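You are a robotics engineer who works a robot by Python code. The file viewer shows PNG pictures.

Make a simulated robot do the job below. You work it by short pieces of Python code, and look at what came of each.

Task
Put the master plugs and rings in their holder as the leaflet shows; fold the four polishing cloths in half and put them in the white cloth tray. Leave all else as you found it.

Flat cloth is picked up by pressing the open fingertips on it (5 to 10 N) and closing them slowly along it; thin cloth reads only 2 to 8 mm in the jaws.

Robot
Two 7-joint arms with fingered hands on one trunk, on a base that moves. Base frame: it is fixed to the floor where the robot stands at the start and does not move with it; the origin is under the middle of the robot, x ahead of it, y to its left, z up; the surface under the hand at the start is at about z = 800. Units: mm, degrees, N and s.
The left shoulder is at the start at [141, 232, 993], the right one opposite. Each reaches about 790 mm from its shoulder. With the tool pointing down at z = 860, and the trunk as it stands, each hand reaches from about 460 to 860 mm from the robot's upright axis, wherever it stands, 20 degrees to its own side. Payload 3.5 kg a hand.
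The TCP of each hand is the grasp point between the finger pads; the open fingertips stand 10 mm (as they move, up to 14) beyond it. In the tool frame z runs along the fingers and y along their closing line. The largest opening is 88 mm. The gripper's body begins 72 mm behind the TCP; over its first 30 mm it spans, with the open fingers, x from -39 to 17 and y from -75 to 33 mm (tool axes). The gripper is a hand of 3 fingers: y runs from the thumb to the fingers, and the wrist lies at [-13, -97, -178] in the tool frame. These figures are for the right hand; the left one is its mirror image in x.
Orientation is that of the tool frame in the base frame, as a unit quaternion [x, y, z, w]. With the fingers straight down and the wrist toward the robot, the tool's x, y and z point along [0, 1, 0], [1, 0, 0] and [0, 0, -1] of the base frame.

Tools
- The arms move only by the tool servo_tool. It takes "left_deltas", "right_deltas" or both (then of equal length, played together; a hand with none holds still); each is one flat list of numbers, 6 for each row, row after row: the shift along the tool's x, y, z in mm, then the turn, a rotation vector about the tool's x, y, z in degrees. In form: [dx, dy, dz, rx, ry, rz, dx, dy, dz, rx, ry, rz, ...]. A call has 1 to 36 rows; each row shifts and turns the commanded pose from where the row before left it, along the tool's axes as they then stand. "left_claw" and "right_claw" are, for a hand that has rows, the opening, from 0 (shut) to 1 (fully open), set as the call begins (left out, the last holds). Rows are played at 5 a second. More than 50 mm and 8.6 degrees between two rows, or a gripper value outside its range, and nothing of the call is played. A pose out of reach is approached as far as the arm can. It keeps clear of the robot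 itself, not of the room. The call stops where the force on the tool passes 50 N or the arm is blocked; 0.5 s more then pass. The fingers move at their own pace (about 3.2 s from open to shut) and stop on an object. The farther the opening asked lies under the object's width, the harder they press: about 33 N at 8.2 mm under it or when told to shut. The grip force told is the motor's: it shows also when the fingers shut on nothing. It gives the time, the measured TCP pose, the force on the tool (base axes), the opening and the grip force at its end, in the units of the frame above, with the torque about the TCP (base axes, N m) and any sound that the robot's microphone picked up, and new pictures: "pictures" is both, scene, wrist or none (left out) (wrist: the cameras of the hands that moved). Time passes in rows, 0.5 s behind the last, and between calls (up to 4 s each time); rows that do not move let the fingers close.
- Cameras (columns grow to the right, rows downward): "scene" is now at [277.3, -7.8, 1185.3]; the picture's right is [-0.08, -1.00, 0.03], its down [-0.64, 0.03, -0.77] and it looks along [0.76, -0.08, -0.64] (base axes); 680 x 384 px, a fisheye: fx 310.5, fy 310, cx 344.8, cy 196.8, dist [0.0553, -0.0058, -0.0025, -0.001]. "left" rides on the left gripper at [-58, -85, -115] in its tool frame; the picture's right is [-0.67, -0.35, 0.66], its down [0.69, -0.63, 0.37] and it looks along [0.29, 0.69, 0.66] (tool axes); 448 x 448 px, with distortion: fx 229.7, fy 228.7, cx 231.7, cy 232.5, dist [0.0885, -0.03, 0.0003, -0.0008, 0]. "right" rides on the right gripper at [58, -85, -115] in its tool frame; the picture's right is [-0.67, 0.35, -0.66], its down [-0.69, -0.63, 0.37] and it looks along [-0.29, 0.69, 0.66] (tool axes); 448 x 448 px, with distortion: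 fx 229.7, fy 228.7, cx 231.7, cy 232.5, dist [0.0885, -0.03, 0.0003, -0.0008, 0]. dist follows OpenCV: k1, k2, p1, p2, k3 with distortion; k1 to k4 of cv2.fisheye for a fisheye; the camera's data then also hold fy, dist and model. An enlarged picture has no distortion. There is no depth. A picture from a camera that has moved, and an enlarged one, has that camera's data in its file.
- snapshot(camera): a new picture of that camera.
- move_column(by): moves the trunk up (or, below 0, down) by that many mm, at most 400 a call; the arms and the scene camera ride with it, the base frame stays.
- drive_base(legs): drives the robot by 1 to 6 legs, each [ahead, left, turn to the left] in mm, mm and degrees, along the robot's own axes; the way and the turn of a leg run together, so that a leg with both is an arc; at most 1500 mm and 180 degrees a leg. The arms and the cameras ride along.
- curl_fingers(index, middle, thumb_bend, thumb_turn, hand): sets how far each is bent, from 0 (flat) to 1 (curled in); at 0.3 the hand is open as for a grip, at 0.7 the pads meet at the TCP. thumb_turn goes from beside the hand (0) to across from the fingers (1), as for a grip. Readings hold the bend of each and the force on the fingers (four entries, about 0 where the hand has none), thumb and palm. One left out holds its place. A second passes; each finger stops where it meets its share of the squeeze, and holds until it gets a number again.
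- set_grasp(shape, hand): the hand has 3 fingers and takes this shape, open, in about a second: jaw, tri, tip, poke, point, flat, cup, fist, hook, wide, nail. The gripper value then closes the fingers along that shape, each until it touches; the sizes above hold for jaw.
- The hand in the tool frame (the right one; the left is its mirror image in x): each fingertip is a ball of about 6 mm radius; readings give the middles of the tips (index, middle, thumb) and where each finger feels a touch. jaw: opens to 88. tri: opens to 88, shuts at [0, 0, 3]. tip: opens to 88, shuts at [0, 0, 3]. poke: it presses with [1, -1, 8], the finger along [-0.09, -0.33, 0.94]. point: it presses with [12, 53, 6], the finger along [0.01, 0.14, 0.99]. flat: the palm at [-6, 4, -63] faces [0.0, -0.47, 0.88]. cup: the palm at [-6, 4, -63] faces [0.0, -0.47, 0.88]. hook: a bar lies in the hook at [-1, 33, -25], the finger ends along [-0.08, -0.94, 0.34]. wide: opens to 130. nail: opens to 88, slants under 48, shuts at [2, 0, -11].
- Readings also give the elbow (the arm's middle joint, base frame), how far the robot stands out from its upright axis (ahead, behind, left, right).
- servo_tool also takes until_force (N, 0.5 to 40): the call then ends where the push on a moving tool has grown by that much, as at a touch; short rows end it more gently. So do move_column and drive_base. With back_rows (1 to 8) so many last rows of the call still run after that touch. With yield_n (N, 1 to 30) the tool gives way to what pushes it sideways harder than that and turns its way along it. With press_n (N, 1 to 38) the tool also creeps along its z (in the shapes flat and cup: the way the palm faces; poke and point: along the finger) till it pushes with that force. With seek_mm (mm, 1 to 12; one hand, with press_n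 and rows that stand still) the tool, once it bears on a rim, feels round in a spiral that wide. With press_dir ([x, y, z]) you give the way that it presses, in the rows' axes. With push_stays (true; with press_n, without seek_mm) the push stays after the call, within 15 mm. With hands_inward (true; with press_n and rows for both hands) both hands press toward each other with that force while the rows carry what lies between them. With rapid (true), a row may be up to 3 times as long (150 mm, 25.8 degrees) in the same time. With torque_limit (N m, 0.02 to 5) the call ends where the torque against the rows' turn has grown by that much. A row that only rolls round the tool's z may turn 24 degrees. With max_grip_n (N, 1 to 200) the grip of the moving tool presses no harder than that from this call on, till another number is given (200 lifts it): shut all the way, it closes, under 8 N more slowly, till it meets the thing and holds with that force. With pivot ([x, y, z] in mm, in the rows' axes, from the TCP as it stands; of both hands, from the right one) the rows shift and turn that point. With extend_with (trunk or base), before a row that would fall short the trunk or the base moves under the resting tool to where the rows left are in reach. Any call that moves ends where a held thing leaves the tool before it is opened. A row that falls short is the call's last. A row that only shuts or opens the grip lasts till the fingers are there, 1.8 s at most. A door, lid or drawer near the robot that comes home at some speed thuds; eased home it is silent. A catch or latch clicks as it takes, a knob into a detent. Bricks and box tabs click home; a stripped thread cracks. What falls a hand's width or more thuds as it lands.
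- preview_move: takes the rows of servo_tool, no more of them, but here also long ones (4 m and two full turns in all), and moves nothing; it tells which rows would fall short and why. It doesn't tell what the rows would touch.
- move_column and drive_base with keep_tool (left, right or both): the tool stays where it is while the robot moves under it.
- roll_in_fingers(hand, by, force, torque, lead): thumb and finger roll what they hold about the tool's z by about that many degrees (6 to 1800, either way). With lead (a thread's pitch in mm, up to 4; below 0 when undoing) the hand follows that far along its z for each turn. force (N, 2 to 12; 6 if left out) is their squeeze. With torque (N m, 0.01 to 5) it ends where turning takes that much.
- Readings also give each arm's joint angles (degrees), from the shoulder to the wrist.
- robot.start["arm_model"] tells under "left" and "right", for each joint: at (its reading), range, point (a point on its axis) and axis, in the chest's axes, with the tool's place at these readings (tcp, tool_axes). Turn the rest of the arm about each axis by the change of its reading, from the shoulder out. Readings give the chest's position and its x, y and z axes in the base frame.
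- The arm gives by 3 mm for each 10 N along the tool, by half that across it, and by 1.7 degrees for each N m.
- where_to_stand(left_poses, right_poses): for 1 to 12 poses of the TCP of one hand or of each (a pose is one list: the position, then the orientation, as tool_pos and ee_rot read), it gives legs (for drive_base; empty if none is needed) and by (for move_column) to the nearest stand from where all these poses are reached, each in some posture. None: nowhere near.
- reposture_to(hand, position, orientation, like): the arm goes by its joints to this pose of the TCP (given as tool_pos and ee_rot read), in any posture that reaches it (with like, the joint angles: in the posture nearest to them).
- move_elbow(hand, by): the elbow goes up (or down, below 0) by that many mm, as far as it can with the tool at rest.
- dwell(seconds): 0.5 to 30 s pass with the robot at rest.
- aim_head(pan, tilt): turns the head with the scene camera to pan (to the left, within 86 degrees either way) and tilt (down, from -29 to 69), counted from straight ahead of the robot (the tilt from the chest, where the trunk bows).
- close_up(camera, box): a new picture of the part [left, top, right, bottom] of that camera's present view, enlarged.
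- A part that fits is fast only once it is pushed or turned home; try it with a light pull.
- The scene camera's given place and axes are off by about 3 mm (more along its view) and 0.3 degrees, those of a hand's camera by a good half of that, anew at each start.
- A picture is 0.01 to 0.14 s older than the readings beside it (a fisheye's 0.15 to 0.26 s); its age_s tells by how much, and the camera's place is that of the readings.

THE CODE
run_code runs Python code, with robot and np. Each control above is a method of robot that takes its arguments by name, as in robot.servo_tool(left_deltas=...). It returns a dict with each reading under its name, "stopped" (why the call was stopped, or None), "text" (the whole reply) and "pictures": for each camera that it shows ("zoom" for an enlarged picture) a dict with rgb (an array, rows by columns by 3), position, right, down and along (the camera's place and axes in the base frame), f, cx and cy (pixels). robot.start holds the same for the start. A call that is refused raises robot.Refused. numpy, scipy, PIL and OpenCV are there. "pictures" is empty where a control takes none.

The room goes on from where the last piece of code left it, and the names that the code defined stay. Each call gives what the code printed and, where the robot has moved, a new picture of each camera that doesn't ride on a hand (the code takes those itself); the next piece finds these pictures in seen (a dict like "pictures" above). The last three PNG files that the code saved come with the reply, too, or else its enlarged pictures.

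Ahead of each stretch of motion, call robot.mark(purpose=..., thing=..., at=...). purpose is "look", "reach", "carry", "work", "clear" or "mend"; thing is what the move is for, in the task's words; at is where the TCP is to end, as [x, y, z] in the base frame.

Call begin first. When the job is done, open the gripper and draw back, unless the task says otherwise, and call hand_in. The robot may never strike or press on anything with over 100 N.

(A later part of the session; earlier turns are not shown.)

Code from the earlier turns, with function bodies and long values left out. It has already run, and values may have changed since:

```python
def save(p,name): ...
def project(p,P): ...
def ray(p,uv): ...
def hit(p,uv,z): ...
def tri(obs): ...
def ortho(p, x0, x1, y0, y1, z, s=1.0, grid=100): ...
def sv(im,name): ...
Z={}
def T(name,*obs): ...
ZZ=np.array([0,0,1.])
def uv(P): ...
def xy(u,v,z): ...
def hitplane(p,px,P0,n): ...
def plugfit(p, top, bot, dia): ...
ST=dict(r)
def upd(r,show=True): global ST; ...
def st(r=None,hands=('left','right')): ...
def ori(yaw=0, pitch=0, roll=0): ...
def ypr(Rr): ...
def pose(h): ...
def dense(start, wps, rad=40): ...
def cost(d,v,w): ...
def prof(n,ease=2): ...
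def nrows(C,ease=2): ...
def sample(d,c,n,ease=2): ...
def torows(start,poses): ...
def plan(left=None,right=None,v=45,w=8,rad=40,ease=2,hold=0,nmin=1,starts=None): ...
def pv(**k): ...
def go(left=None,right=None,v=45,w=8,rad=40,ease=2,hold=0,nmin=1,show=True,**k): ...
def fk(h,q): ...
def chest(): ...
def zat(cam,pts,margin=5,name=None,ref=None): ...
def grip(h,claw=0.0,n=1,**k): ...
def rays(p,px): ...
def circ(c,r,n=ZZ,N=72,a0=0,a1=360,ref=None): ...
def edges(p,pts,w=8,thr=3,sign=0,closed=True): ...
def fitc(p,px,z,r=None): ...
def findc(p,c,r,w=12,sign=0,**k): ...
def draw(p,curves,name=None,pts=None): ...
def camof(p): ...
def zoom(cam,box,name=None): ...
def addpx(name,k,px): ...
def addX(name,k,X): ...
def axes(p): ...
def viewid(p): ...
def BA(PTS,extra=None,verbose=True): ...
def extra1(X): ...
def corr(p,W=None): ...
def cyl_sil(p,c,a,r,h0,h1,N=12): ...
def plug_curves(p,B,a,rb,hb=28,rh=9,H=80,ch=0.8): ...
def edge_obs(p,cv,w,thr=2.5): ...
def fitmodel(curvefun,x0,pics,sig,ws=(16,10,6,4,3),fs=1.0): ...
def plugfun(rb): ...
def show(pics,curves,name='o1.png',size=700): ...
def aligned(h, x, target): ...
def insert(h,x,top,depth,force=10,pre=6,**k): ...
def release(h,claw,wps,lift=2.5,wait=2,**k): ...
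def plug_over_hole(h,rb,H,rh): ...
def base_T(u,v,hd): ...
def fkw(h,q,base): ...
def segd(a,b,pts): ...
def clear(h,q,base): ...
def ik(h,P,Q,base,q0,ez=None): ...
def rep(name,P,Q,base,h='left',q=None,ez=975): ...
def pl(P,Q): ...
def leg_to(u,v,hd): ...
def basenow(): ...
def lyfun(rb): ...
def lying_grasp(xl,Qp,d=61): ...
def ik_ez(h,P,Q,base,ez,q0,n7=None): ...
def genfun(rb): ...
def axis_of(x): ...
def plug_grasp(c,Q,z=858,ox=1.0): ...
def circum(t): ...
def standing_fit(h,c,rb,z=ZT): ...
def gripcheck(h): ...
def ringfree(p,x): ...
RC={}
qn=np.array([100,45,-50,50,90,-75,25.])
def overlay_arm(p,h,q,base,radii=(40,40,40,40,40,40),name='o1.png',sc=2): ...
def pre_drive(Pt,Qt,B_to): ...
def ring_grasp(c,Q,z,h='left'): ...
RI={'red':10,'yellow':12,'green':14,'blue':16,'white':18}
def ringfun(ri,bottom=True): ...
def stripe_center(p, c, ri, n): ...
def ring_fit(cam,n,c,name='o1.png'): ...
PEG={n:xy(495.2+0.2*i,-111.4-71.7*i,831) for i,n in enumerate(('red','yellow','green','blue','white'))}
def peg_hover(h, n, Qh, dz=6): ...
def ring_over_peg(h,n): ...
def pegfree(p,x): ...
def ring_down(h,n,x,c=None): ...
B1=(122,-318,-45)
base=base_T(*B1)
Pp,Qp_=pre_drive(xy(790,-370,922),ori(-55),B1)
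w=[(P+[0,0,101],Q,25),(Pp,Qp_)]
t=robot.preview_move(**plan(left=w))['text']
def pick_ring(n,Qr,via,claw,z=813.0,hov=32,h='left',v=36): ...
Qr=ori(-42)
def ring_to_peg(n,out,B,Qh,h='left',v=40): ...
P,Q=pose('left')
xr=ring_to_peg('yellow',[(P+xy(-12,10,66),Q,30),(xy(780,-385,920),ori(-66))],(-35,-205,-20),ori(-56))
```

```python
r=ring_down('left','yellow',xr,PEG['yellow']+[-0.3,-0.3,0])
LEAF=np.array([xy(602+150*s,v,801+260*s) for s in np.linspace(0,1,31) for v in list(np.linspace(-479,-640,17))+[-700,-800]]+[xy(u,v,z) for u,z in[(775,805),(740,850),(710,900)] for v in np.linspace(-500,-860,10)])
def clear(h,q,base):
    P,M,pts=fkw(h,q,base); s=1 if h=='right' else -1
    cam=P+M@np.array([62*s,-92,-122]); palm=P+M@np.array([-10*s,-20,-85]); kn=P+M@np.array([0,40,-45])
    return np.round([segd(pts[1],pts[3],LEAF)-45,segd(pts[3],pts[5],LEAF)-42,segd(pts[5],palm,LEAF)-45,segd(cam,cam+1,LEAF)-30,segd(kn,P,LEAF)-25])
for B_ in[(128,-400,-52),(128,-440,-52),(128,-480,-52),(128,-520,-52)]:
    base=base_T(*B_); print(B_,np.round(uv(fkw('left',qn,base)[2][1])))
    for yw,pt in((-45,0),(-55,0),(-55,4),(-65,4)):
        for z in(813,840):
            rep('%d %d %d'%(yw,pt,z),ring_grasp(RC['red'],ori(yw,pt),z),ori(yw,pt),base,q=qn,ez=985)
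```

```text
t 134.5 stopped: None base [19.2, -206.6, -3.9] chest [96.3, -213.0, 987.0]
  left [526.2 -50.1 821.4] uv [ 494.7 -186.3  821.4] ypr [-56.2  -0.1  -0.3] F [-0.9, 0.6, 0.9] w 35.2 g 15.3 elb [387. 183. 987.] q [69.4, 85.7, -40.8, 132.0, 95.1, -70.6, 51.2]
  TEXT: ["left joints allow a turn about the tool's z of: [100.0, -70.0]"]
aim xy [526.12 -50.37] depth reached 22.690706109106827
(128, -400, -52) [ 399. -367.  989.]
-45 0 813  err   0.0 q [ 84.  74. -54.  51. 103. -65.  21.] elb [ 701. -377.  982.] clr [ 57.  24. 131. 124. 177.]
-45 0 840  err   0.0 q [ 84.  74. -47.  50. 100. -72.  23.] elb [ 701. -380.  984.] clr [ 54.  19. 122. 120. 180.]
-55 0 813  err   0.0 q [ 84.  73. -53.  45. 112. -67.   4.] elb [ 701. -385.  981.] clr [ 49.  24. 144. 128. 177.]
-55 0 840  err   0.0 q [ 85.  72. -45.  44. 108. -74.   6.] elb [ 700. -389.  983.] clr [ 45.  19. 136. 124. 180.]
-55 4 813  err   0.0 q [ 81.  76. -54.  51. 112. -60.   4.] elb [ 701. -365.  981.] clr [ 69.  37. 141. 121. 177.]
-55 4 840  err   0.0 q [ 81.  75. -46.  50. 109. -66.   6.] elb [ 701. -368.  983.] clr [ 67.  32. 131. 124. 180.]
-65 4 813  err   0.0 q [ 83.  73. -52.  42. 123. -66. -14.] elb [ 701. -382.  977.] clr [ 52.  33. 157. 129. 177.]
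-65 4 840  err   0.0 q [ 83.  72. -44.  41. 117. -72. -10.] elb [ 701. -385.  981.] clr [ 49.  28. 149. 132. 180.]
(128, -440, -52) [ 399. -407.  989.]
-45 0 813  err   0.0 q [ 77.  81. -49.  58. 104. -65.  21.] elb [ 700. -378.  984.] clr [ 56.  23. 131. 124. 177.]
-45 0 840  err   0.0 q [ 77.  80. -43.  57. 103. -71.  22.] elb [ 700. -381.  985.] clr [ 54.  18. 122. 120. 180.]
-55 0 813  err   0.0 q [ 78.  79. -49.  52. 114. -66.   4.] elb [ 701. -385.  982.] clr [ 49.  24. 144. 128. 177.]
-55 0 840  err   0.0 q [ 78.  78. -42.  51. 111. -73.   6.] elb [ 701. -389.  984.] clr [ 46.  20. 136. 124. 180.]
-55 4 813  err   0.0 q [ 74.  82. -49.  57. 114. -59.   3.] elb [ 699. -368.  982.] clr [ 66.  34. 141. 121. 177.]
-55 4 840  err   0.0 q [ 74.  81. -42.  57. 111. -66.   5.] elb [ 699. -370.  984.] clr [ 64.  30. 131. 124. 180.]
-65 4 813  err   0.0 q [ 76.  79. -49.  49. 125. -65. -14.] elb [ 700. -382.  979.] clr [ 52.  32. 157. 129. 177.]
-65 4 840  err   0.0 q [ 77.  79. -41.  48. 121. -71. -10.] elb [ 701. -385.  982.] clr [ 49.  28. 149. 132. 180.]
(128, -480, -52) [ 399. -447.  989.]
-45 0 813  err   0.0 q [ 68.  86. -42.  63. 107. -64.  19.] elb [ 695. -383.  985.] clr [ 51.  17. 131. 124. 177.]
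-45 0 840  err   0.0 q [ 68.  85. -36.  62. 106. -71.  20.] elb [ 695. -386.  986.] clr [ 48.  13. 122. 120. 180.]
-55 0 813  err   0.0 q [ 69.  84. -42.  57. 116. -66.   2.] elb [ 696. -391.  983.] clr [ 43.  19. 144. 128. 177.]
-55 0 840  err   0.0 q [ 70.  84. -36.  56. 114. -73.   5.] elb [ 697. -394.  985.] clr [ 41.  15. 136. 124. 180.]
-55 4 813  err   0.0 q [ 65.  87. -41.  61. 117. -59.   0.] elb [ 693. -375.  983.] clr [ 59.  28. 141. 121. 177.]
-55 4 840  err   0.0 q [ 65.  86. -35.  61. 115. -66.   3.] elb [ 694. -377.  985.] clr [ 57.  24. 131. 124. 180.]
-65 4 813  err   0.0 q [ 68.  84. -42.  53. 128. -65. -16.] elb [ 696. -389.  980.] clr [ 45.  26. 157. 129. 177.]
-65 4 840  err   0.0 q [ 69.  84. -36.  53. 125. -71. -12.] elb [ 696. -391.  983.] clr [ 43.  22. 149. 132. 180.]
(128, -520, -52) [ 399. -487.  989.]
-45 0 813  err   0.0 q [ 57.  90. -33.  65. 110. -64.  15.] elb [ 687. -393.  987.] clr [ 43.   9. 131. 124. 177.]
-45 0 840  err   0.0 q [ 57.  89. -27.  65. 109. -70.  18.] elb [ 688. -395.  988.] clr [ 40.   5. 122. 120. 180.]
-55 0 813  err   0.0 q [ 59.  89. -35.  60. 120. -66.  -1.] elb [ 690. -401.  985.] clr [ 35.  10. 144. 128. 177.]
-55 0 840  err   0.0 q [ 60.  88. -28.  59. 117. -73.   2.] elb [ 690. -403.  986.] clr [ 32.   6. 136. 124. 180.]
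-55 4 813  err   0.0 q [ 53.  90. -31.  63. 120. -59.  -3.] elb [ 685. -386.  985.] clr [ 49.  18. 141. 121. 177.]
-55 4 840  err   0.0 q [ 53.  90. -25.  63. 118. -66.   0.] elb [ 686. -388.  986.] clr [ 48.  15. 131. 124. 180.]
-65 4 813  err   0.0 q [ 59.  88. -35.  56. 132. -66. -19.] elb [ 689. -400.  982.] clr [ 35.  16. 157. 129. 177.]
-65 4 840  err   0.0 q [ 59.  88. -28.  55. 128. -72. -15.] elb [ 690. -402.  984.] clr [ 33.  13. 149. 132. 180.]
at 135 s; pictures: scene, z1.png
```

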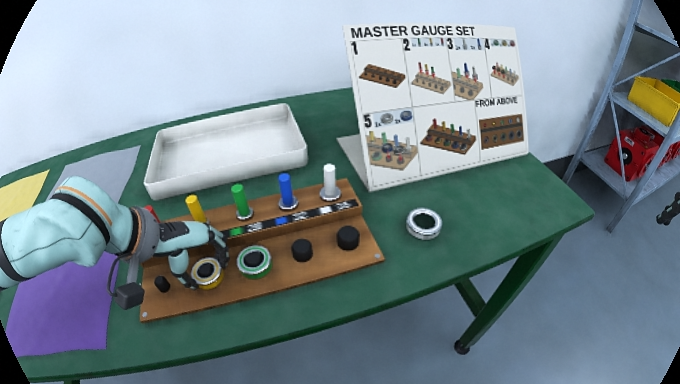

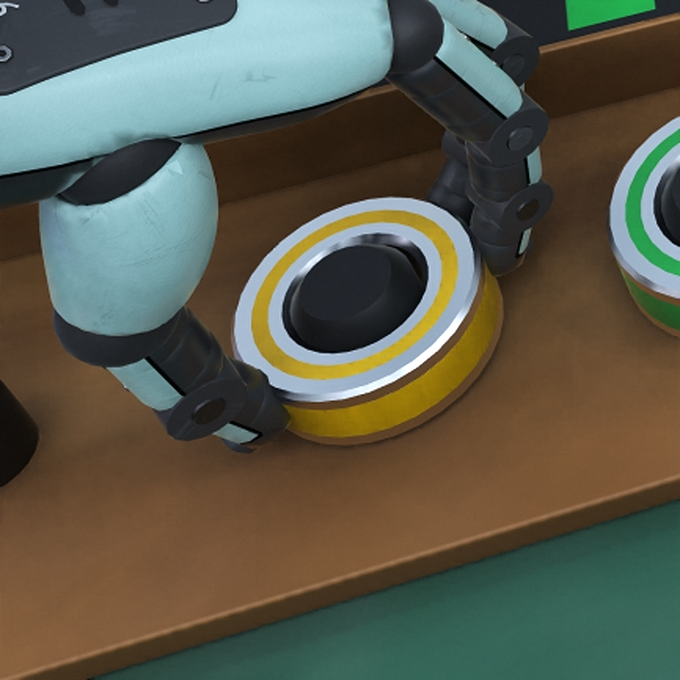

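```python
B1=(128,-400,-52); base=base_T(*B1)
Pp,Qp_=pre_drive(xy(870,-440,918),ori(-58),B1); print(uv(Pp),ypr(Qp_))
P,Q=pose('left')
w=[(P+[0,0,98],Q,25),(Pp,Qp_)]
t=robot.preview_move(**plan(left=w))['text']; print(t); assert t.startswith('every')
robot.mark(purpose='clear',thing='yellow master ring',at=list(Pp))
r=release('left',0.60,w,lift=1.5,wait=1,v=44)
print('clearance after the drive',clear('left',np.array(ST['left_joint angles']),base))
robot.mark(purpose='reach',thing='red master ring',at=list(xy(870,-440,918)))
r=upd(robot.drive_base(legs=[leg_to(*B1)])); print(basenow())
base=base_T(*basenow()); qq=np.array(ST['left_joint angles'])
for ez in(960,990,1020,1050):
    rep('hover',ring_grasp(RC['red'],ori(-55,4),842),ori(-55,4),base,q=qn,ez=ez)
```

```text
[609.12 165.05 918.  ] [-25.1  -0.    0. ]
every row is in reach
left fingertips at the last pose, as now bent (base frame): [[566.0, 311.0, 913.0], [568.0, 324.0, 913.0], [517.0, 324.0, 913.0]]
t 138.0 stopped: None base [19.2, -206.6, -3.9] chest [95.9, -212.4, 987.2]
  left [543.4 320.  917.2] uv [608.3 166.3 917.2] ypr [-24.9   0.1  -0.2] F [-1.2, -0.2, -0.3] w 53.7 g 0.0 elb [ 236.  235. 1117.] q [71.8, 126.6, -62.5, 92.6, 146.4, -56.2, -7.7]
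  TEXT: ["left joints allow a turn about the tool's z of: [30.0, -140.0]"]
clearance after the drive [244. 115.  91.  57. 136.]
t 140.5 stopped: None base [224.9, -352.4, -36.5] chest [288.3, -400.3, 987.2]
  left [ 951.9 -192.7  917.7] uv [ 868.1 -435.5  917.7] ypr [-57.4   0.2  -0.2] F [-1.4, -0.2, 0.1] w 53.7 g 0.0 elb [ 591. -177. 1118.] q [71.7, 126.7, -62.5, 92.7, 146.3, -56.1, -7.5]
  right [ 306.9 -910.9  981.7] uv [  57.3 -959.5  981.7] ypr [-61.6   0.1   0.1] F [0.8, 1.5, -1.3] w 87.8 g 0.1 elb [-246. -764. 1058.] q [124.3, 134.7, -72.6, 134.5, -110.1, 94.9, -168.5]
(np.float64(124.6), np.float64(-399.0), -51.7)
hover      err   0.0 q [ 78.  70. -30.  48.  99. -74.   7.] elb [ 696. -379.  962.] clr [ 55.  29. 131. 123. 180.]
hover      err   0.0 q [ 84.  75. -49.  48. 110. -66.   5.] elb [ 698. -372.  987.] clr [ 63.  27. 131. 123. 180.]
hover      err   0.0 q [ 91.  77. -66.  48. 119. -60.   2.] elb [ 697. -370. 1007.] clr [ 66.  23. 131. 123. 180.]
hover      err   0.1 q [ 94.  78. -73.  48. 123. -58.   1.] elb [ 696. -371. 1014.] clr [ 66.  21. 131. 123. 180.]
at 141 s; pictures: scene
```

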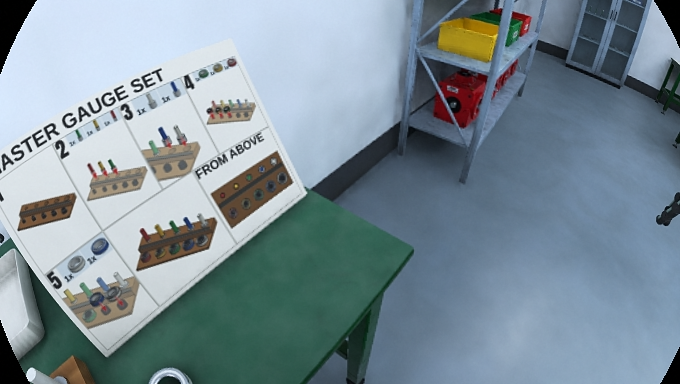

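```python
Qr=ori(-55,4)
robot.mark(purpose='reach',thing='red master ring',at=list(ring_grasp(RC['red'],Qr,813.5)))
r=go(left=[(xy(935,-495,865),ori(-56,3),40),(xy(968,-585,845),Qr)],v=34,left_claw=0.62)
qq=np.array(ST['left_joint angles']); base=base_T(*basenow()); print('clear now',clear('left',qq,base))
for z in(841,813): rep('next',ring_grasp(RC['red'],Qr,z),Qr,base,q=qq,ez=None)
```

```text
t 142.6 stopped: None base [224.9, -352.3, -36.5] chest [289.2, -401.0, 987.1]
  left [1088.  -311.6  844.2] uv [ 968.2 -586.   844.2] ypr [-54.9   3.8   0.1] F [-0.2, 0.7, -0.2] w 55.2 g 0.0 elb [ 690. -306. 1009.] q [79.0, 88.3, -55.7, 61.0, 119.8, -59.6, 2.9]
  TEXT: ["left joints allow a turn about the tool's z of: [30.0, -110.0]"]
clear now [130.  64. 122. 113. 174.]
next       err   0.0 q [ 87.  76. -58.  48. 115. -62.   4.] elb [ 697. -370.  997.] clr [ 65.  26. 131. 123. 180.]
next       err   0.0 q [ 84.  75. -58.  49. 114. -59.   2.] elb [ 698. -369.  985.] clr [ 65.  32. 141. 121. 177.]
at 143 s; pictures: scene
```

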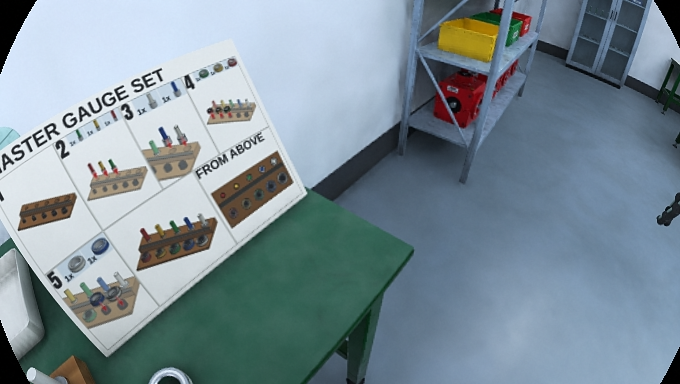

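```python
pick_ring('red',Qr,[],0.62,z=813.6,hov=26,v=22)
print('clear now',clear('left',np.array(ST['left_joint angles']),base))
RC['blue']=ring_fit('left','blue',RC['blue'],'z1.png')
```

```text
every row is in reach
t 144.0 stopped: None base [224.9, -352.3, -36.5] chest [289.3, -401.2, 987.1]
  left [1113.  -370.   839.8] uv [ 977.1 -648.9  839.8] ypr [-54.9   3.8   0.1] F [-0.3, -0.2, 0.1] w 55.2 g 0.1 elb [ 697. -373.  994.] q [87.0, 75.7, -56.5, 47.7, 114.0, -63.1, 3.5]
  TEXT: ["left joints allow a turn about the tool's z of: [20.0, -90.0]"]
red [1113.63 -369.71  818.29    0.      0.  ] (162, 151) [ 977.74 -648.76  818.29]
t 145.1 stopped: None base [224.9, -352.3, -36.5] chest [289.5, -401.1, 986.7]
  left [1112.2 -370.6  813.6] uv [ 976.1 -649.2  813.6] ypr [-55.3   4.3  -0.2] F [-0.3, -0.5, 1.1] w 55.2 g 0.1 elb [ 696. -370.  986.] q [85.0, 75.7, -59.3, 48.5, 115.8, -58.1, 1.0]
  TEXT: ["left joints allow a turn about the tool's z of: [20.0, -90.0]"]
t 146.8 stopped: None base [224.9, -352.3, -36.5] chest [289.5, -401.4, 986.7]
  left [1112.1 -370.8  813.7] uv [ 976.  -649.4  813.7] ypr [-55.3   4.3  -0.2] F [-0.6, -0.8, 0.5] w 32.2 g 10.2 elb [ 696. -370.  986.] q [85.0, 75.7, -59.3, 48.5, 115.7, -58.1, 1.0]
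  TEXT: ["left joints allow a turn about the tool's z of: [20.0, -90.0]"]
  tips [[-4.9, 21.7, 4.6], [10.6, 22.4, 3.9], [-0.1, -23.9, 2.6]] ff [6.0, 4.4, 0.0, 0.0, 9.6, 0.0]
[1113.59 -368.92  817.62   -0.16    0.14] (137, 121) in tool [ 2.38  0.22 -3.92]
clear now [ 66.  32. 140. 124. 178.]
code19:11: RuntimeWarning: invalid value encountered in sqrt
  d=p['position']-c; d=d-a*(d@a); D=np.linalg.norm(d); d/=D; s=np.cross(a,d); cs=r/D; sn=np.sqrt(1-cs*cs)
blue [ 999.91 -369.18  818.3    -0.     -0.  ] (30, 13) [ 868.14 -618.43  818.3 ]
at 147 s; pictures: scene, o2.png, o1.png, z1.png
```

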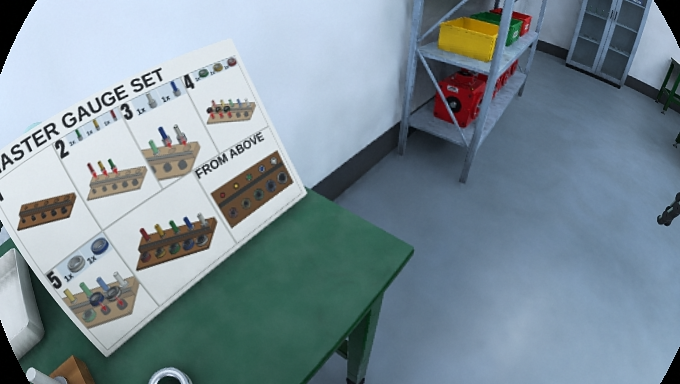

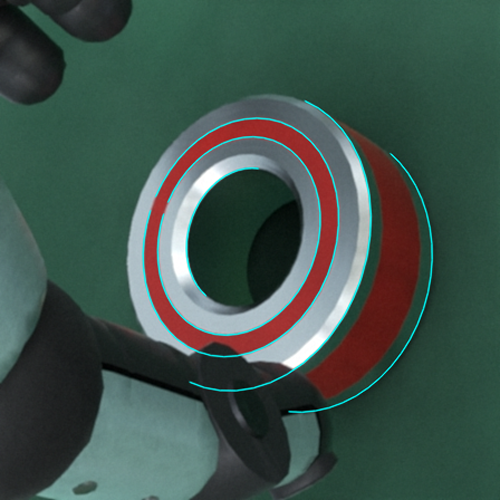

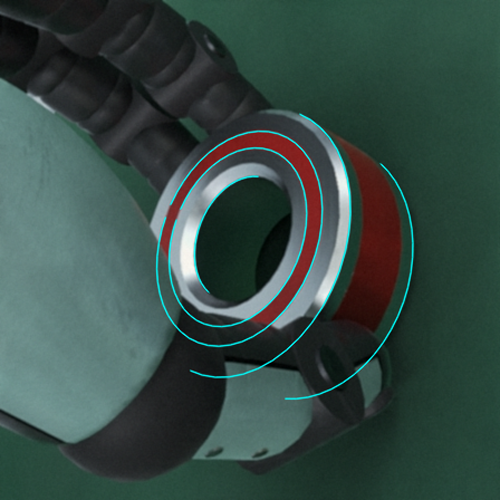

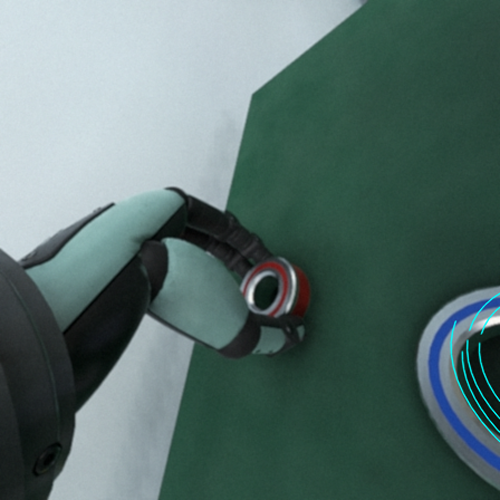

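```python
p=corr(Z['l4_blue']); c=stripe_center(p,np.array([1008.2,-361.5,818.3]),16,'blue')
x,q=fitmodel(ringfun(16),list(c)+[0,0],[p],[2,2,.05,.05,.05],ws=(5,4,3)); print(x,q); RC['blue']=x[:3]
P,Q=pose('left')
xr=ring_to_peg('red',[(P+xy(-2,6,20),Q,12),(xy(962,-565,848),Q,40),(xy(915,-480,895),ori(-58,4),40),(xy(860,-440,918),ori(-62,4))],(-55,-225,-14),ori(-50,4),v=36)
print(xr[:3]-PEG['red'])
```

```text
[1008.75 -361.87  818.3     0.     -0.  ] (162, 159)
every row is in reach
t 149.3 stopped: None base [224.9, -352.3, -36.5] chest [288.7, -400.3, 987.4]
  left [ 944.8 -199.8  917.8] uv [ 859.4 -440.5  917.8] ypr [-61.7   3.8  -0.1] F [0.2, -0.6, -1.0] w 30.9 g 15.2 elb [ 583. -172. 1122.] q [72.0, 128.8, -65.0, 95.3, 152.3, -51.2, -18.0]
  TEXT: ["left joints allow a turn about the tool's z of: [20.0, -150.0]"]
(np.float64(-56.8), np.float64(-227.6), -14.0) None
t 151.8 stopped: None base [4.9, -234.5, 1.2] chest [80.6, -229.5, 987.6]
  left [476.8 330.2 918.6] uv [546.7 193.6 918.6] ypr [-24.    4.   -0.1] F [0.5, -1.7, -0.7] w 30.7 g 15.3 elb [ 165.  237. 1123.] q [72.1, 128.9, -65.0, 95.5, 152.3, -51.1, -18.1]
every row is in reach
t 155.5 stopped: None base [5.1, -234.5, 1.2] chest [82.0, -230.2, 987.4]
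  left [508.1  19.5 848.4] uv [ 495.4 -114.4  848.4] ypr [-50.    4.2  -0.1] F [0.3, -0.3, 0.1] w 30.6 g 14.8 elb [ 288.  228. 1020.] q [59.1, 96.7, -30.8, 128.6, 101.4, -58.2, 36.0]
  TEXT: ["left joints allow a turn about the tool's z of: [90.0, -80.0]"]
ring [508.54  21.4  852.55   0.3    1.49] (132, 122) in tool [ 1.8  -0.42 -4.19]
[ 0.45  0.67 22.25]
at 155 s; pictures: scene, o1.png
```

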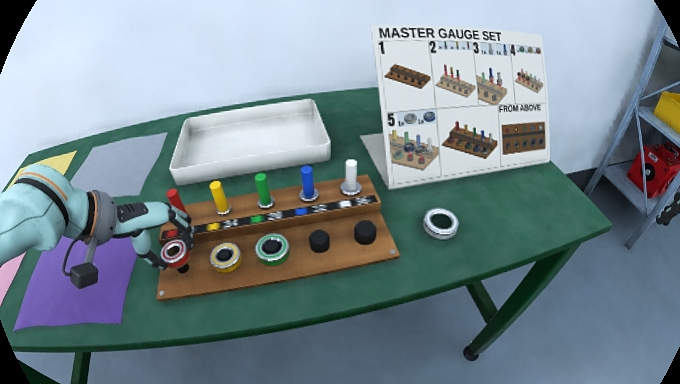

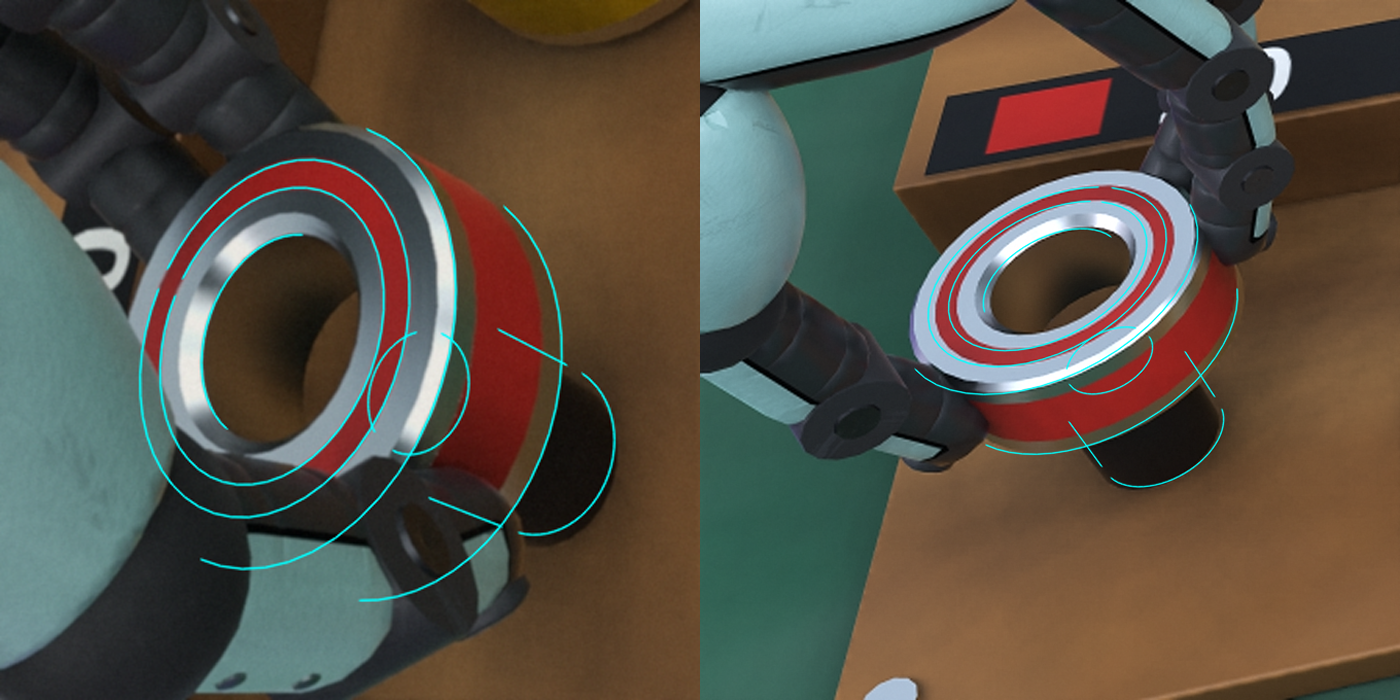

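```python
def peg_fit(p,n):
    G=PEG[n]
    def f(p,x):
        c=np.array([x[0],x[1],808.3]); s,d=cyl_sil(p,c,ZZ,RI[n]-.7,1,5,4); return [circ(c,RI[n]-.7,ZZ,30,-75,75,d)]
    x,q=fitmodel(f,G[:2],[p],[2,2],ws=(12,8,5,3)); print('peg',x,q,x-G[:2]); return np.array([x[0],x[1],830.3])
a,b,xr=ring_over_peg('left','red'); g=peg_fit(a,'red'); peg_fit(b,'red')
r=ring_down('left','red',xr,g if np.linalg.norm(g-PEG['red'])<2.5 else None)
RC['white']=ring_fit('scene','white',xy(492,-524,818.3),'o2.png')
```

```text
ring [508.58  21.4  852.5    0.27   1.45] (132, 119) in tool [ 1.83 -0.39 -4.15]
peg [507.29  21.83] (30, 30) [-0.79  1.09]
peg [507.57  21.3 ] (30, 30) [-0.51  0.57]
t 157.6 stopped: None base [5.1, -234.5, 1.2] chest [81.8, -230.4, 987.5]
  left [506.5  20.1 821.6] uv [ 494.1 -113.4  821.6] ypr [-50.1   3.5   1.3] F [-1.1, -0.4, 0.1] w 30.6 g 15.2 elb [ 290.  227. 1008.] q [56.5, 94.9, -32.5, 129.7, 94.4, -57.2, 38.0]
  TEXT: ["left joints allow a turn about the tool's z of: [100.0, -80.0]"]
aim xy [506.83  20.03] depth reached 22.54594175931527
white [ 610.43 -382.56  818.3     0.     -0.  ] (166, 163) [ 488.77 -529.22  818.3 ]
at 158 s; pictures: scene, z1.png, o2.png
```

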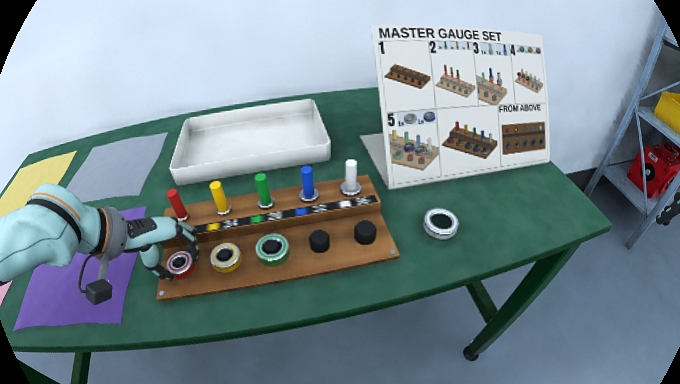

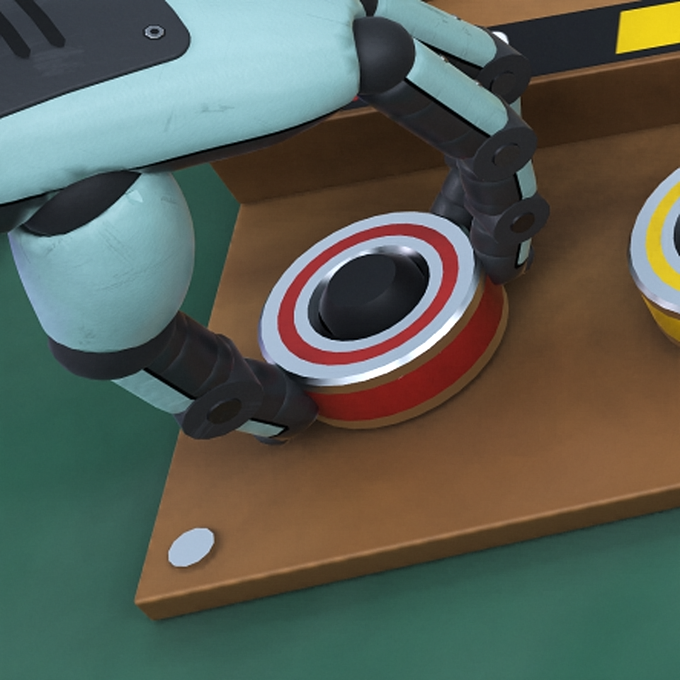

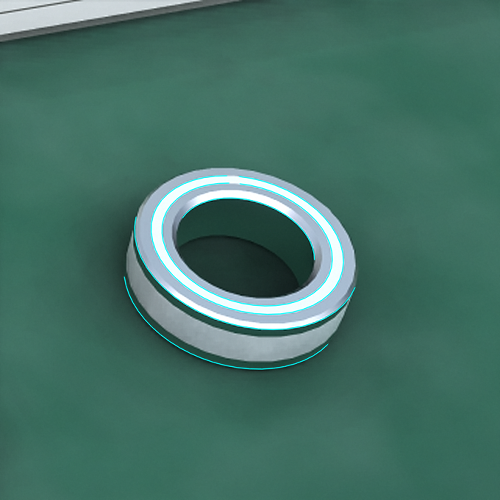

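```python
for B_ in[(115,-280,-42),(120,-300,-45)]:
    base=base_T(*B_); print(B_,np.round(uv(fkw('left',qn,base)[2][1])))
    for yw,pt in((-60,0),(-70,0),(-80,0),(-70,4)):
        for z in(813,840):
            rep('%d %d %d'%(yw,pt,z),ring_grasp(RC['blue'],ori(yw,pt),z),ori(yw,pt),base,q=qn,ez=1000)
Qw=ori(20); G=ring_grasp(RC['white'],Qw,813,'right'); Qh=ori(35); Ph=peg_hover('right','white',Qh,5)
pv(right=[(G+[-15,-10,90],Qw,40),(G,Qw,0),(G+[0,0,50],Qw),(Ph,Qh,0),(Ph-[0,0,28],Qh)])
```

```text
(115, -280, -42) [ 376. -200.  989.]
-60 0 813  err   0.0 q [101.  52. -71.  47. 109. -62.  15.] elb [ 664. -291.  993.] clr [147.  26.  63.  47.  78.]
-60 0 840  err   0.0 q [101.  51. -63.  46. 105. -69.  17.] elb [ 663. -293.  995.] clr [146.  17.  50.  42.  83.]
-70 0 813  err   0.0 q [101.  50. -69.  39. 118. -65.  -3.] elb [ 660. -303.  989.] clr [136.  32.  77.  55.  78.]
-70 0 840  err   0.0 q [101.  49. -60.  38. 113. -72.   0.] elb [ 659. -306.  993.] clr [134.  24.  65.  50.  83.]
-80 0 813  err   0.0 q [101.  43. -57.  24. 120. -75. -19.] elb [ 648. -333.  983.] clr [110.  29.  92.  67.  78.]
-80 0 840  err   0.0 q [102.  42. -45.  23. 111. -81. -17.] elb [ 645. -338.  992.] clr [108.  20.  82.  61.  83.]
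-70 4 813  err   0.0 q [100.  54. -71.  46. 118. -58.  -3.] elb [ 667. -282.  990.] clr [156.  43.  78.  50.  78.]
-70 4 840  err   0.0 q [100.  53. -64.  46. 114. -64.   0.] elb [ 667. -283.  993.] clr [155.  35.  64.  51.  83.]
(120, -300, -45) [ 385. -234.  989.]
-60 0 813  err   0.0 q [ 96.  64. -69.  61. 106. -62.  21.] elb [ 684. -278.  995.] clr [158.  32.  63.  47.  78.]
-60 0 840  err   0.0 q [ 96.  63. -63.  60. 105. -68.  23.] elb [ 684. -279.  996.] clr [157.  24.  50.  42.  83.]
-70 0 813  err   0.0 q [ 96.  62. -69.  55. 116. -63.   4.] elb [ 683. -284.  993.] clr [151.  41.  77.  55.  78.]
-70 0 840  err   0.0 q [ 96.  62. -62.  54. 114. -70.   6.] elb [ 682. -286.  995.] clr [150.  33.  65.  50.  83.]
-80 0 813  err   0.0 q [ 97.  60. -67.  47. 126. -68. -13.] elb [ 680. -298.  990.] clr [138.  47.  93.  67.  78.]
-80 0 840  err   0.0 q [ 97.  59. -60.  46. 122. -75.  -9.] elb [ 680. -301.  993.] clr [136.  39.  82.  61.  83.]
-70 4 813  err   0.0 q [ 95.  65. -69.  60. 115. -56.   2.] elb [ 685. -268.  993.] clr [167.  49.  78.  50.  78.]
-70 4 840  err   0.0 q [ 95.  65. -63.  59. 113. -63.   5.] elb [ 685. -269.  994.] clr [167.  41.  64.  51.  83.]
rows 16
every row is in reach
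right fingertips at the last pose, as now bent (base frame): [[610.0, -214.0, 820.0], [621.0, -222.0, 819.0], [550.0, -293.0, 820.0]]
at 158 s; pictures: scene
```

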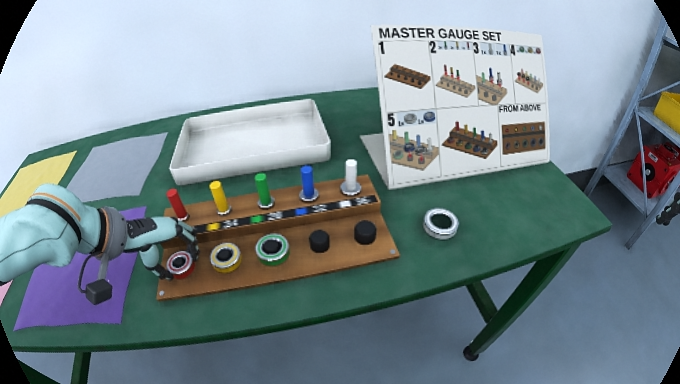

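```python
def both(lrows,rrows,**k):
    n=max(len(lrows),len(rrows)); lrows=list(lrows)+[0.]*(n-len(lrows)); rrows=list(rrows)+[0.]*(n-len(rrows))
    r=robot.servo_tool(left_deltas=[float(t) for t in lrows],right_deltas=[float(t) for t in rrows],**k); upd(r,False); st(r); return r
def relrows(h,wps,lift=1.5,wait=1,**k):
    P,Q=pose(h); return list(Q.inv().apply([0,0,lift]))+[0.]*3+[0.]*6*wait+plan(**{h:wps},**k)[h+'_deltas']
B1=(122,-315,-46)
Pp,Qp_=pre_drive(xy(830,-390,918),ori(-68),B1); print(uv(Pp),ypr(Qp_))
P,Q=pose('left')
lr=relrows('left',[(P+[0,0,98],Q,25),(Pp,Qp_)],v=44)
rr=plan(right=[(G+[-15,-10,85],Qw,40),(G+[0,0,32],Qw)],v=40,hold=1,nmin=len(lr)//6-1)['right_deltas']
robot.mark(purpose='reach',thing='white master ring',at=list(G))
r=both(lr,rr,left_claw=0.70,right_claw=0.82)
c=ring_fit('right','white',RC['white'],'o2.png'); print(c-RC['white'], ST['right_fingertips'])
```

```text
[583.56  83.98 918.  ] [-36.  -0.   0.]
t 161.0 stopped: None base [5.1, -234.5, 1.2] chest [82.9, -229.5, 987.3]
  left [541.1 233.5 919.2] uv [583.4  83.5 919.2] ypr [-35.9  -0.3   0.1] F [0.0, 0.1, 0.1] w 64.7 g 0.1 elb [ 234.  235. 1087.] q [56.1, 113.5, -32.8, 95.5, 138.4, -64.3, 1.0]
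  right [ 608.9 -381.4  845.5] uv [ 487.6 -527.7  845.5] ypr [20.   0.1 -0.1] F [-0.5, 1.7, 0.0] w 71.4 g 0.0 elb [ 165. -741. 1060.] q [110.8, 76.7, -84.6, 109.5, -111.5, 56.5, -165.3]
  TEXT: ["left joints allow a turn about the tool's z of: [50.0, -100.0]", "right joints allow a turn about the tool's z of: [360.0, 0.0]"]
white [ 610.7  -381.71  818.29    0.      0.  ] (153, 130) [ 489.26 -528.48  818.29]
[ 0.27  0.84 -0.01] [[4.3, 41.4, 3.5], [-9.2, 41.8, 3.3], [-0.1, -41.7, 1.7]]
at 161 s; pictures: scene, o2.png
```

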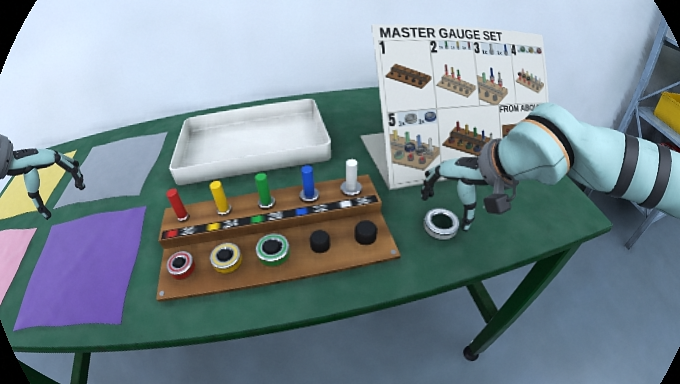

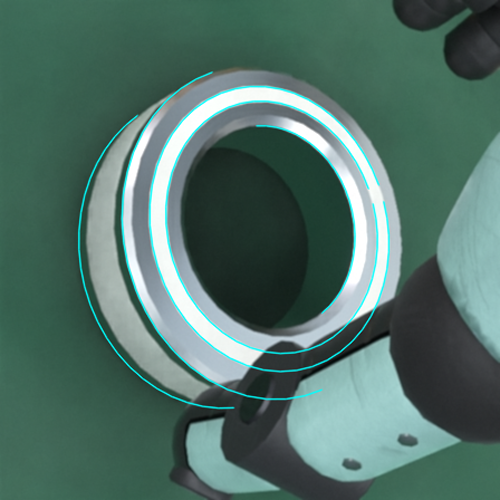

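```python
G=ring_grasp(c,Qw,813,'right')
r=go(right=[(G,Qw)],v=18,ease=1)
r=grip('right',0.0,n=1,max_grip_n=15)
P,Q=pose('right'); Qh=ori(30); Ph=peg_hover('right','white',Qh,5)
w=[(P+[0,0,46],Q,20),([Ph[0],Ph[1],859],Qh,10),(Ph,Qh)]
t=robot.preview_move(**plan(right=w+[(Ph-[0,0,30],Qh)]))['text']; print(t); assert t.startswith('every')
robot.mark(purpose='carry',thing='white master ring',at=list(Ph-[0,0,27]))
r=go(right=w,v=32,hold=2)
a,b,xr=ring_over_peg('right','white'); g=peg_fit(a,'white'); g2=peg_fit(b,'white')
show([a,b],lambda p:ringfun(18)(p,xr)+pegfree(p,[g[0],g[1],17.3,14.3,22,6])); print(xr[:3]-g)
```

```text
t 162.0 stopped: None base [5.1, -234.5, 1.2] chest [83.1, -229.5, 987.3]
  right [ 610.5 -380.8  813.2] uv [ 489.3 -527.5  813.2] ypr [20.   0.1 -0.1] F [-0.7, 1.6, -0.1] w 71.4 g 0.1 elb [ 171. -741. 1045.] q [107.1, 75.3, -85.5, 109.4, -115.3, 53.0, -162.0]
  TEXT: ["right joints allow a turn about the tool's z of: [360.0, 0.0]"]
t 163.6 stopped: None base [5.1, -234.5, 1.2] chest [82.9, -229.6, 987.3]
  right [ 610.3 -381.   813.4] uv [ 489.1 -527.7  813.4] ypr [20.   0.1 -0.1] F [-1.2, 0.9, -0.2] w 49.0 g 15.1 elb [ 171. -741. 1045.] q [107.1, 75.3, -85.5, 109.4, -115.2, 53.0, -162.1]
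  TEXT: ["right joints allow a turn about the tool's z of: [360.0, 0.0]"]
  tips [[5.8, 30.3, 3.4], [-10.0, 29.9, 2.5], [0.2, -31.9, 2.5]] ff [9.5, 4.6, 0.0, 0.0, 15.2, 0.0]
every row is in reach
right fingertips at the last pose, as now bent (base frame): [[600.0, -229.0, 816.0], [611.0, -240.0, 816.0], [560.0, -277.0, 816.0]]
t 165.8 stopped: None base [5.1, -234.5, 1.2] chest [83.5, -229.0, 987.0]
  right [ 582.9 -253.9  849.6] uv [ 495.9 -397.8  849.6] ypr [29.9  0.1  0.3] F [-0.3, 1.0, -1.9] w 48.8 g 14.8 elb [ 238. -683. 1062.] q [115.6, 59.5, -84.3, 107.4, -115.3, 59.0, -158.9]
  TEXT: ["right joints allow a turn about the tool's z of: [360.0, 0.0]"]
ring [ 583.58 -254.24  853.92    0.62   -0.59] (130, 106) in tool [-0.69  0.25 -4.33]
peg [ 583.26 -254.42] (26, 24) [-0.79  1.4 ]
peg [ 583.64 -255.48] (30, 30) [-0.41  0.35]
[ 0.32  0.18 23.62]
at 166 s; pictures: scene, o1.png
```

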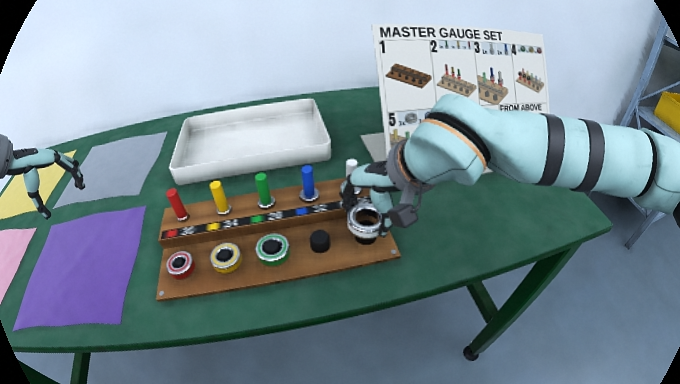

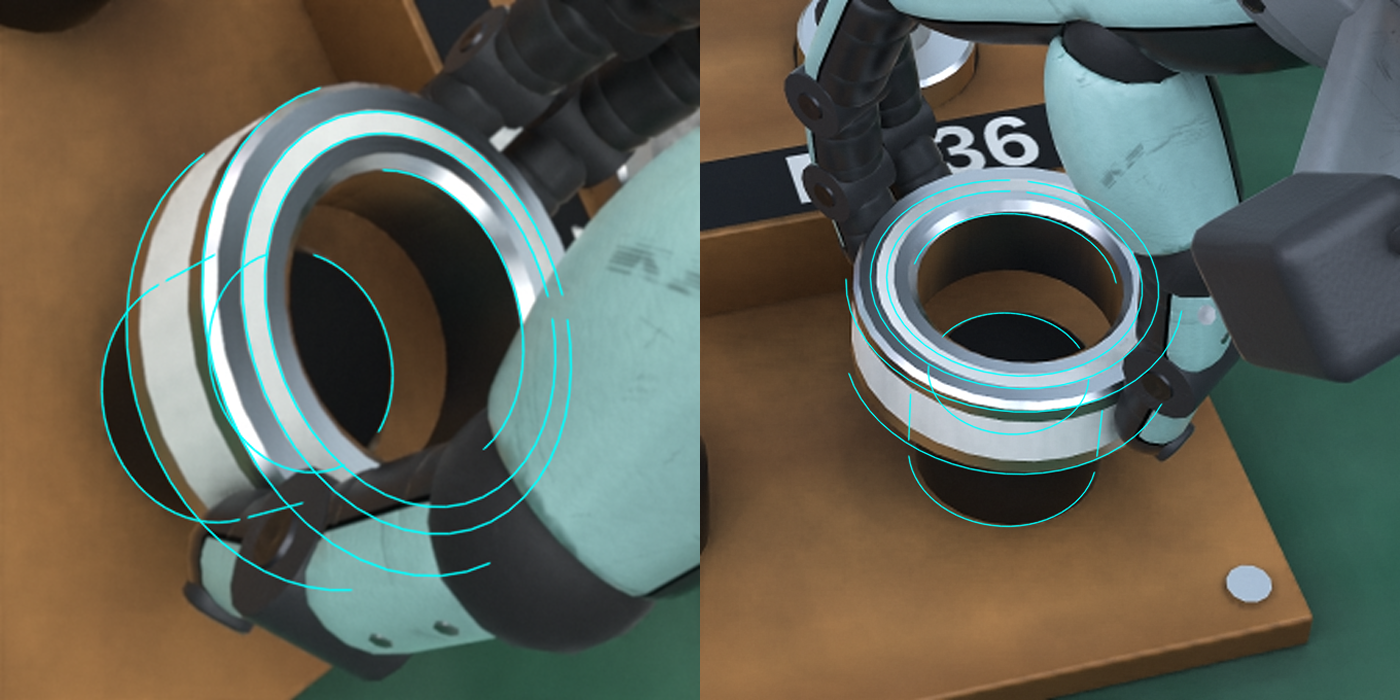

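```python
r=ring_down('right','white',xr,g)
assert r['right_tool_pos'][2]<823.5
P,Q=pose('right'); Pk=xy(450,-480,925)
robot.mark(purpose='clear',thing='white master ring',at=list(Pk))
r=release('right',0.69,[(P+[0,0,70],Q,30),(Pk,ori(18))],lift=1.5,wait=1,v=40)
base=base_T(*B1); print('clear after the drive',clear('left',np.array(ST['left_joint angles']),base),clear('right',np.array(ST['right_joint angles']),base))
robot.mark(purpose='reach',thing='blue master ring',at=list(xy(830,-390,918)))
r=upd(robot.drive_base(legs=[leg_to(*B1)])); print(basenow())
base=base_T(*basenow())
for ez in(980,1020,1060): rep('hover',ring_grasp(RC['blue'],ori(-76),840),ori(-76),base,q=qn,ez=ez)
```

```text
t 168.1 stopped: None base [5.0, -234.5, 1.2] chest [82.2, -229.0, 987.2]
  right [ 582.2 -254.5  821.4] uv [ 495.1 -398.2  821.4] ypr [30.1  0.2 -0.9] F [-1.1, 0.7, 3.4] w 48.5 g 14.8 elb [ 241. -683. 1049.] q [113.0, 58.5, -85.9, 108.2, -120.5, 56.9, -155.6]
  TEXT: ["right joints allow a turn about the tool's z of: [360.0, -10.0]"]
aim xy [ 582.63 -254.13] depth reached 22.56758329386321
t 170.4 stopped: None base [5.1, -234.5, 1.2] chest [82.9, -229.3, 987.0]
  right [ 560.9 -345.7  925.6] uv [ 450.6 -480.7  925.6] ypr [17.7 -0.3  0.2] F [-0.4, 1.9, -1.7] w 61.1 g 0.1 elb [ 160. -731. 1100.] q [122.6, 77.2, -81.8, 116.7, -110.8, 70.0, -158.8]
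  TEXT: ["right joints allow a turn about the tool's z of: [360.0, -10.0]"]
clear after the drive [317. 150.  96. 114. 109.] [538. 358. 238. 317. 186.]
t 172.9 stopped: None base [201.1, -270.7, -31.1] chest [268.1, -312.7, 987.1]
  left [ 902.9 -167.9  919.4] uv [ 827.3 -398.8  919.4] ypr [-68.4  -0.3   0.1] F [-0.9, 0.3, 0.3] w 64.7 g 0.0 elb [ 614.  -83. 1087.] q [56.2, 113.6, -32.8, 95.5, 138.4, -64.3, 1.1]
  right [ 609.1 -666.8  925.1] uv [ 413.  -803.2  925.1] ypr [-14.6  -0.2   0.1] F [0.6, 1.9, -0.3] w 61.1 g 0.0 elb [  34. -859. 1099.] q [122.5, 77.2, -81.8, 116.9, -111.0, 69.9, -158.7]
(np.float64(123.1), np.float64(-314.0), -46.3)
hover      err   0.0 q [ 89.  64. -49.  57. 114. -76.   1.] elb [ 689. -290.  977.] clr [145.  43.  75.  57.  83.]
hover      err   0.0 q [ 98.  68. -71.  57. 125. -66.  -4.] elb [ 689. -286. 1011.] clr [151.  38.  75.  57.  83.]
hover      err   0.0 q [109.  69. -93.  58. 138. -58. -10.] elb [ 685. -290. 1043.] clr [150.  32.  75.  57.  83.]
at 173 s; pictures: scene, z1.png
```

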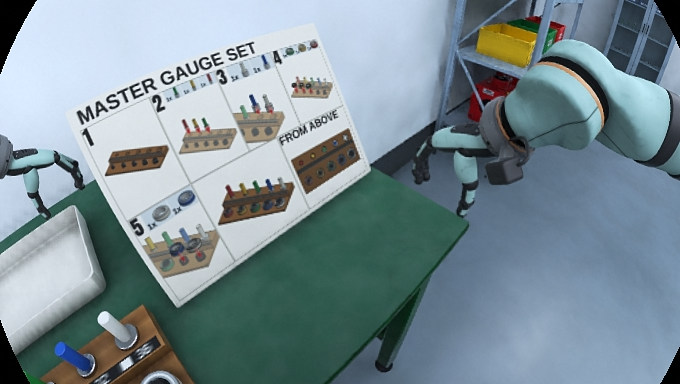

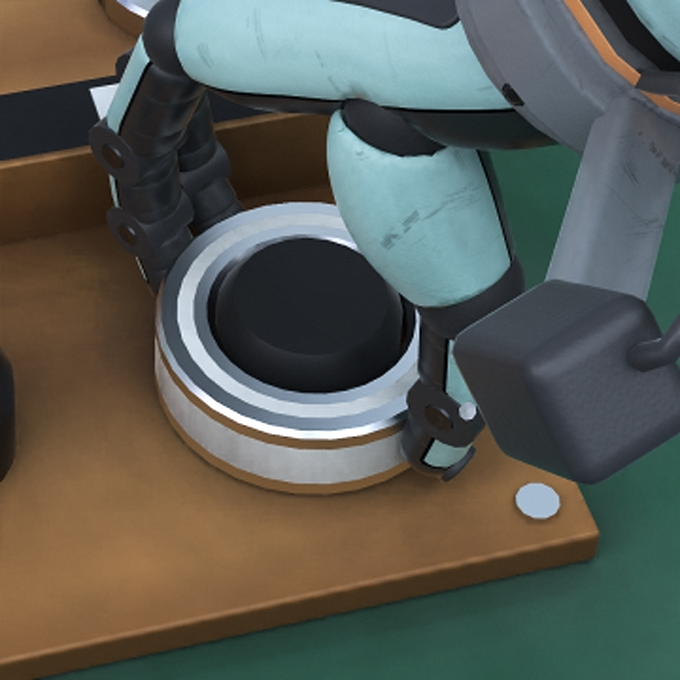

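```python
Qr=ori(-76); via=[(xy(892,-485,865),ori(-75),40),(xy(890,-570,843),Qr,30)]
d=dense(pose('left'),via+[(ring_grasp(RC['blue'],Qr,841),Qr)]); q=np.array(ST['left_joint angles']); cl=[]
for P_,Q_ in d[::10]+[d[-1]]:
    q,e=ik('left',P_,Q_,base,q); cl.append(clear('left',q,base))
print(np.min(cl,0)); assert np.min(cl)>20
pick_ring('blue',Qr,via,0.76,z=813.0,hov=28,v=32)
print('clear now',clear('left',np.array(ST['left_joint angles']),base))
```

```text
[142.  43.  75.  56.  83.]
every row is in reach
t 175.3 stopped: None base [201.0, -270.6, -31.1] chest [268.8, -313.7, 986.9]
  left [1007.7 -362.7  840.7] uv [ 877.4 -614.2  840.7] ypr [-75.9   0.1  -0. ] F [-1.7, 1.1, 0.4] w 69.0 g 0.0 elb [ 685. -295.  963.] q [86.0, 61.8, -39.8, 56.8, 108.8, -81.1, 3.0]
  TEXT: ["left joints allow a turn about the tool's z of: [20.0, -120.0]"]
blue [1009.19 -362.46  818.29    0.     -0.  ] (155, 140) [ 878.85 -614.38  818.29]
t 176.2 stopped: None base [201.0, -270.6, -31.1] chest [268.9, -313.5, 986.9]
  left [1008.  -363.3  813. ] uv [ 877.5 -614.9  813. ] ypr [-75.9   0.2  -0.1] F [-1.9, 0.3, 0.9] w 69.0 g 0.0 elb [ 684. -293.  949.] q [83.1, 60.8, -39.5, 57.1, 107.0, -77.6, 1.1]
  TEXT: ["left joints allow a turn about the tool's z of: [20.0, -120.0]"]
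t 178.1 stopped: None base [201.0, -270.6, -31.1] chest [268.9, -313.7, 986.9]
  left [1007.9 -363.3  813.2] uv [ 877.4 -614.9  813.2] ypr [-75.9   0.2  -0.1] F [-0.6, -1.9, 0.4] w 43.9 g 15.1 elb [ 684. -293.  949.] q [83.0, 60.9, -39.5, 57.3, 107.0, -77.5, 1.1]
  TEXT: ["left joints allow a turn about the tool's z of: [20.0, -120.0]"]
  tips [[-5.9, 26.6, 2.8], [10.3, 26.2, 3.4], [0.3, -31.1, 3.4]] ff [8.2, 5.8, 0.0, 0.0, 13.2, 0.0]
[1009.05 -361.69  817.55   -0.17    0.11] (131, 109) in tool [ 1.79 -0.82 -4.35]
clear now [142.  53.  85.  64.  80.]
at 178 s; pictures: scene, o2.png, o1.png
```

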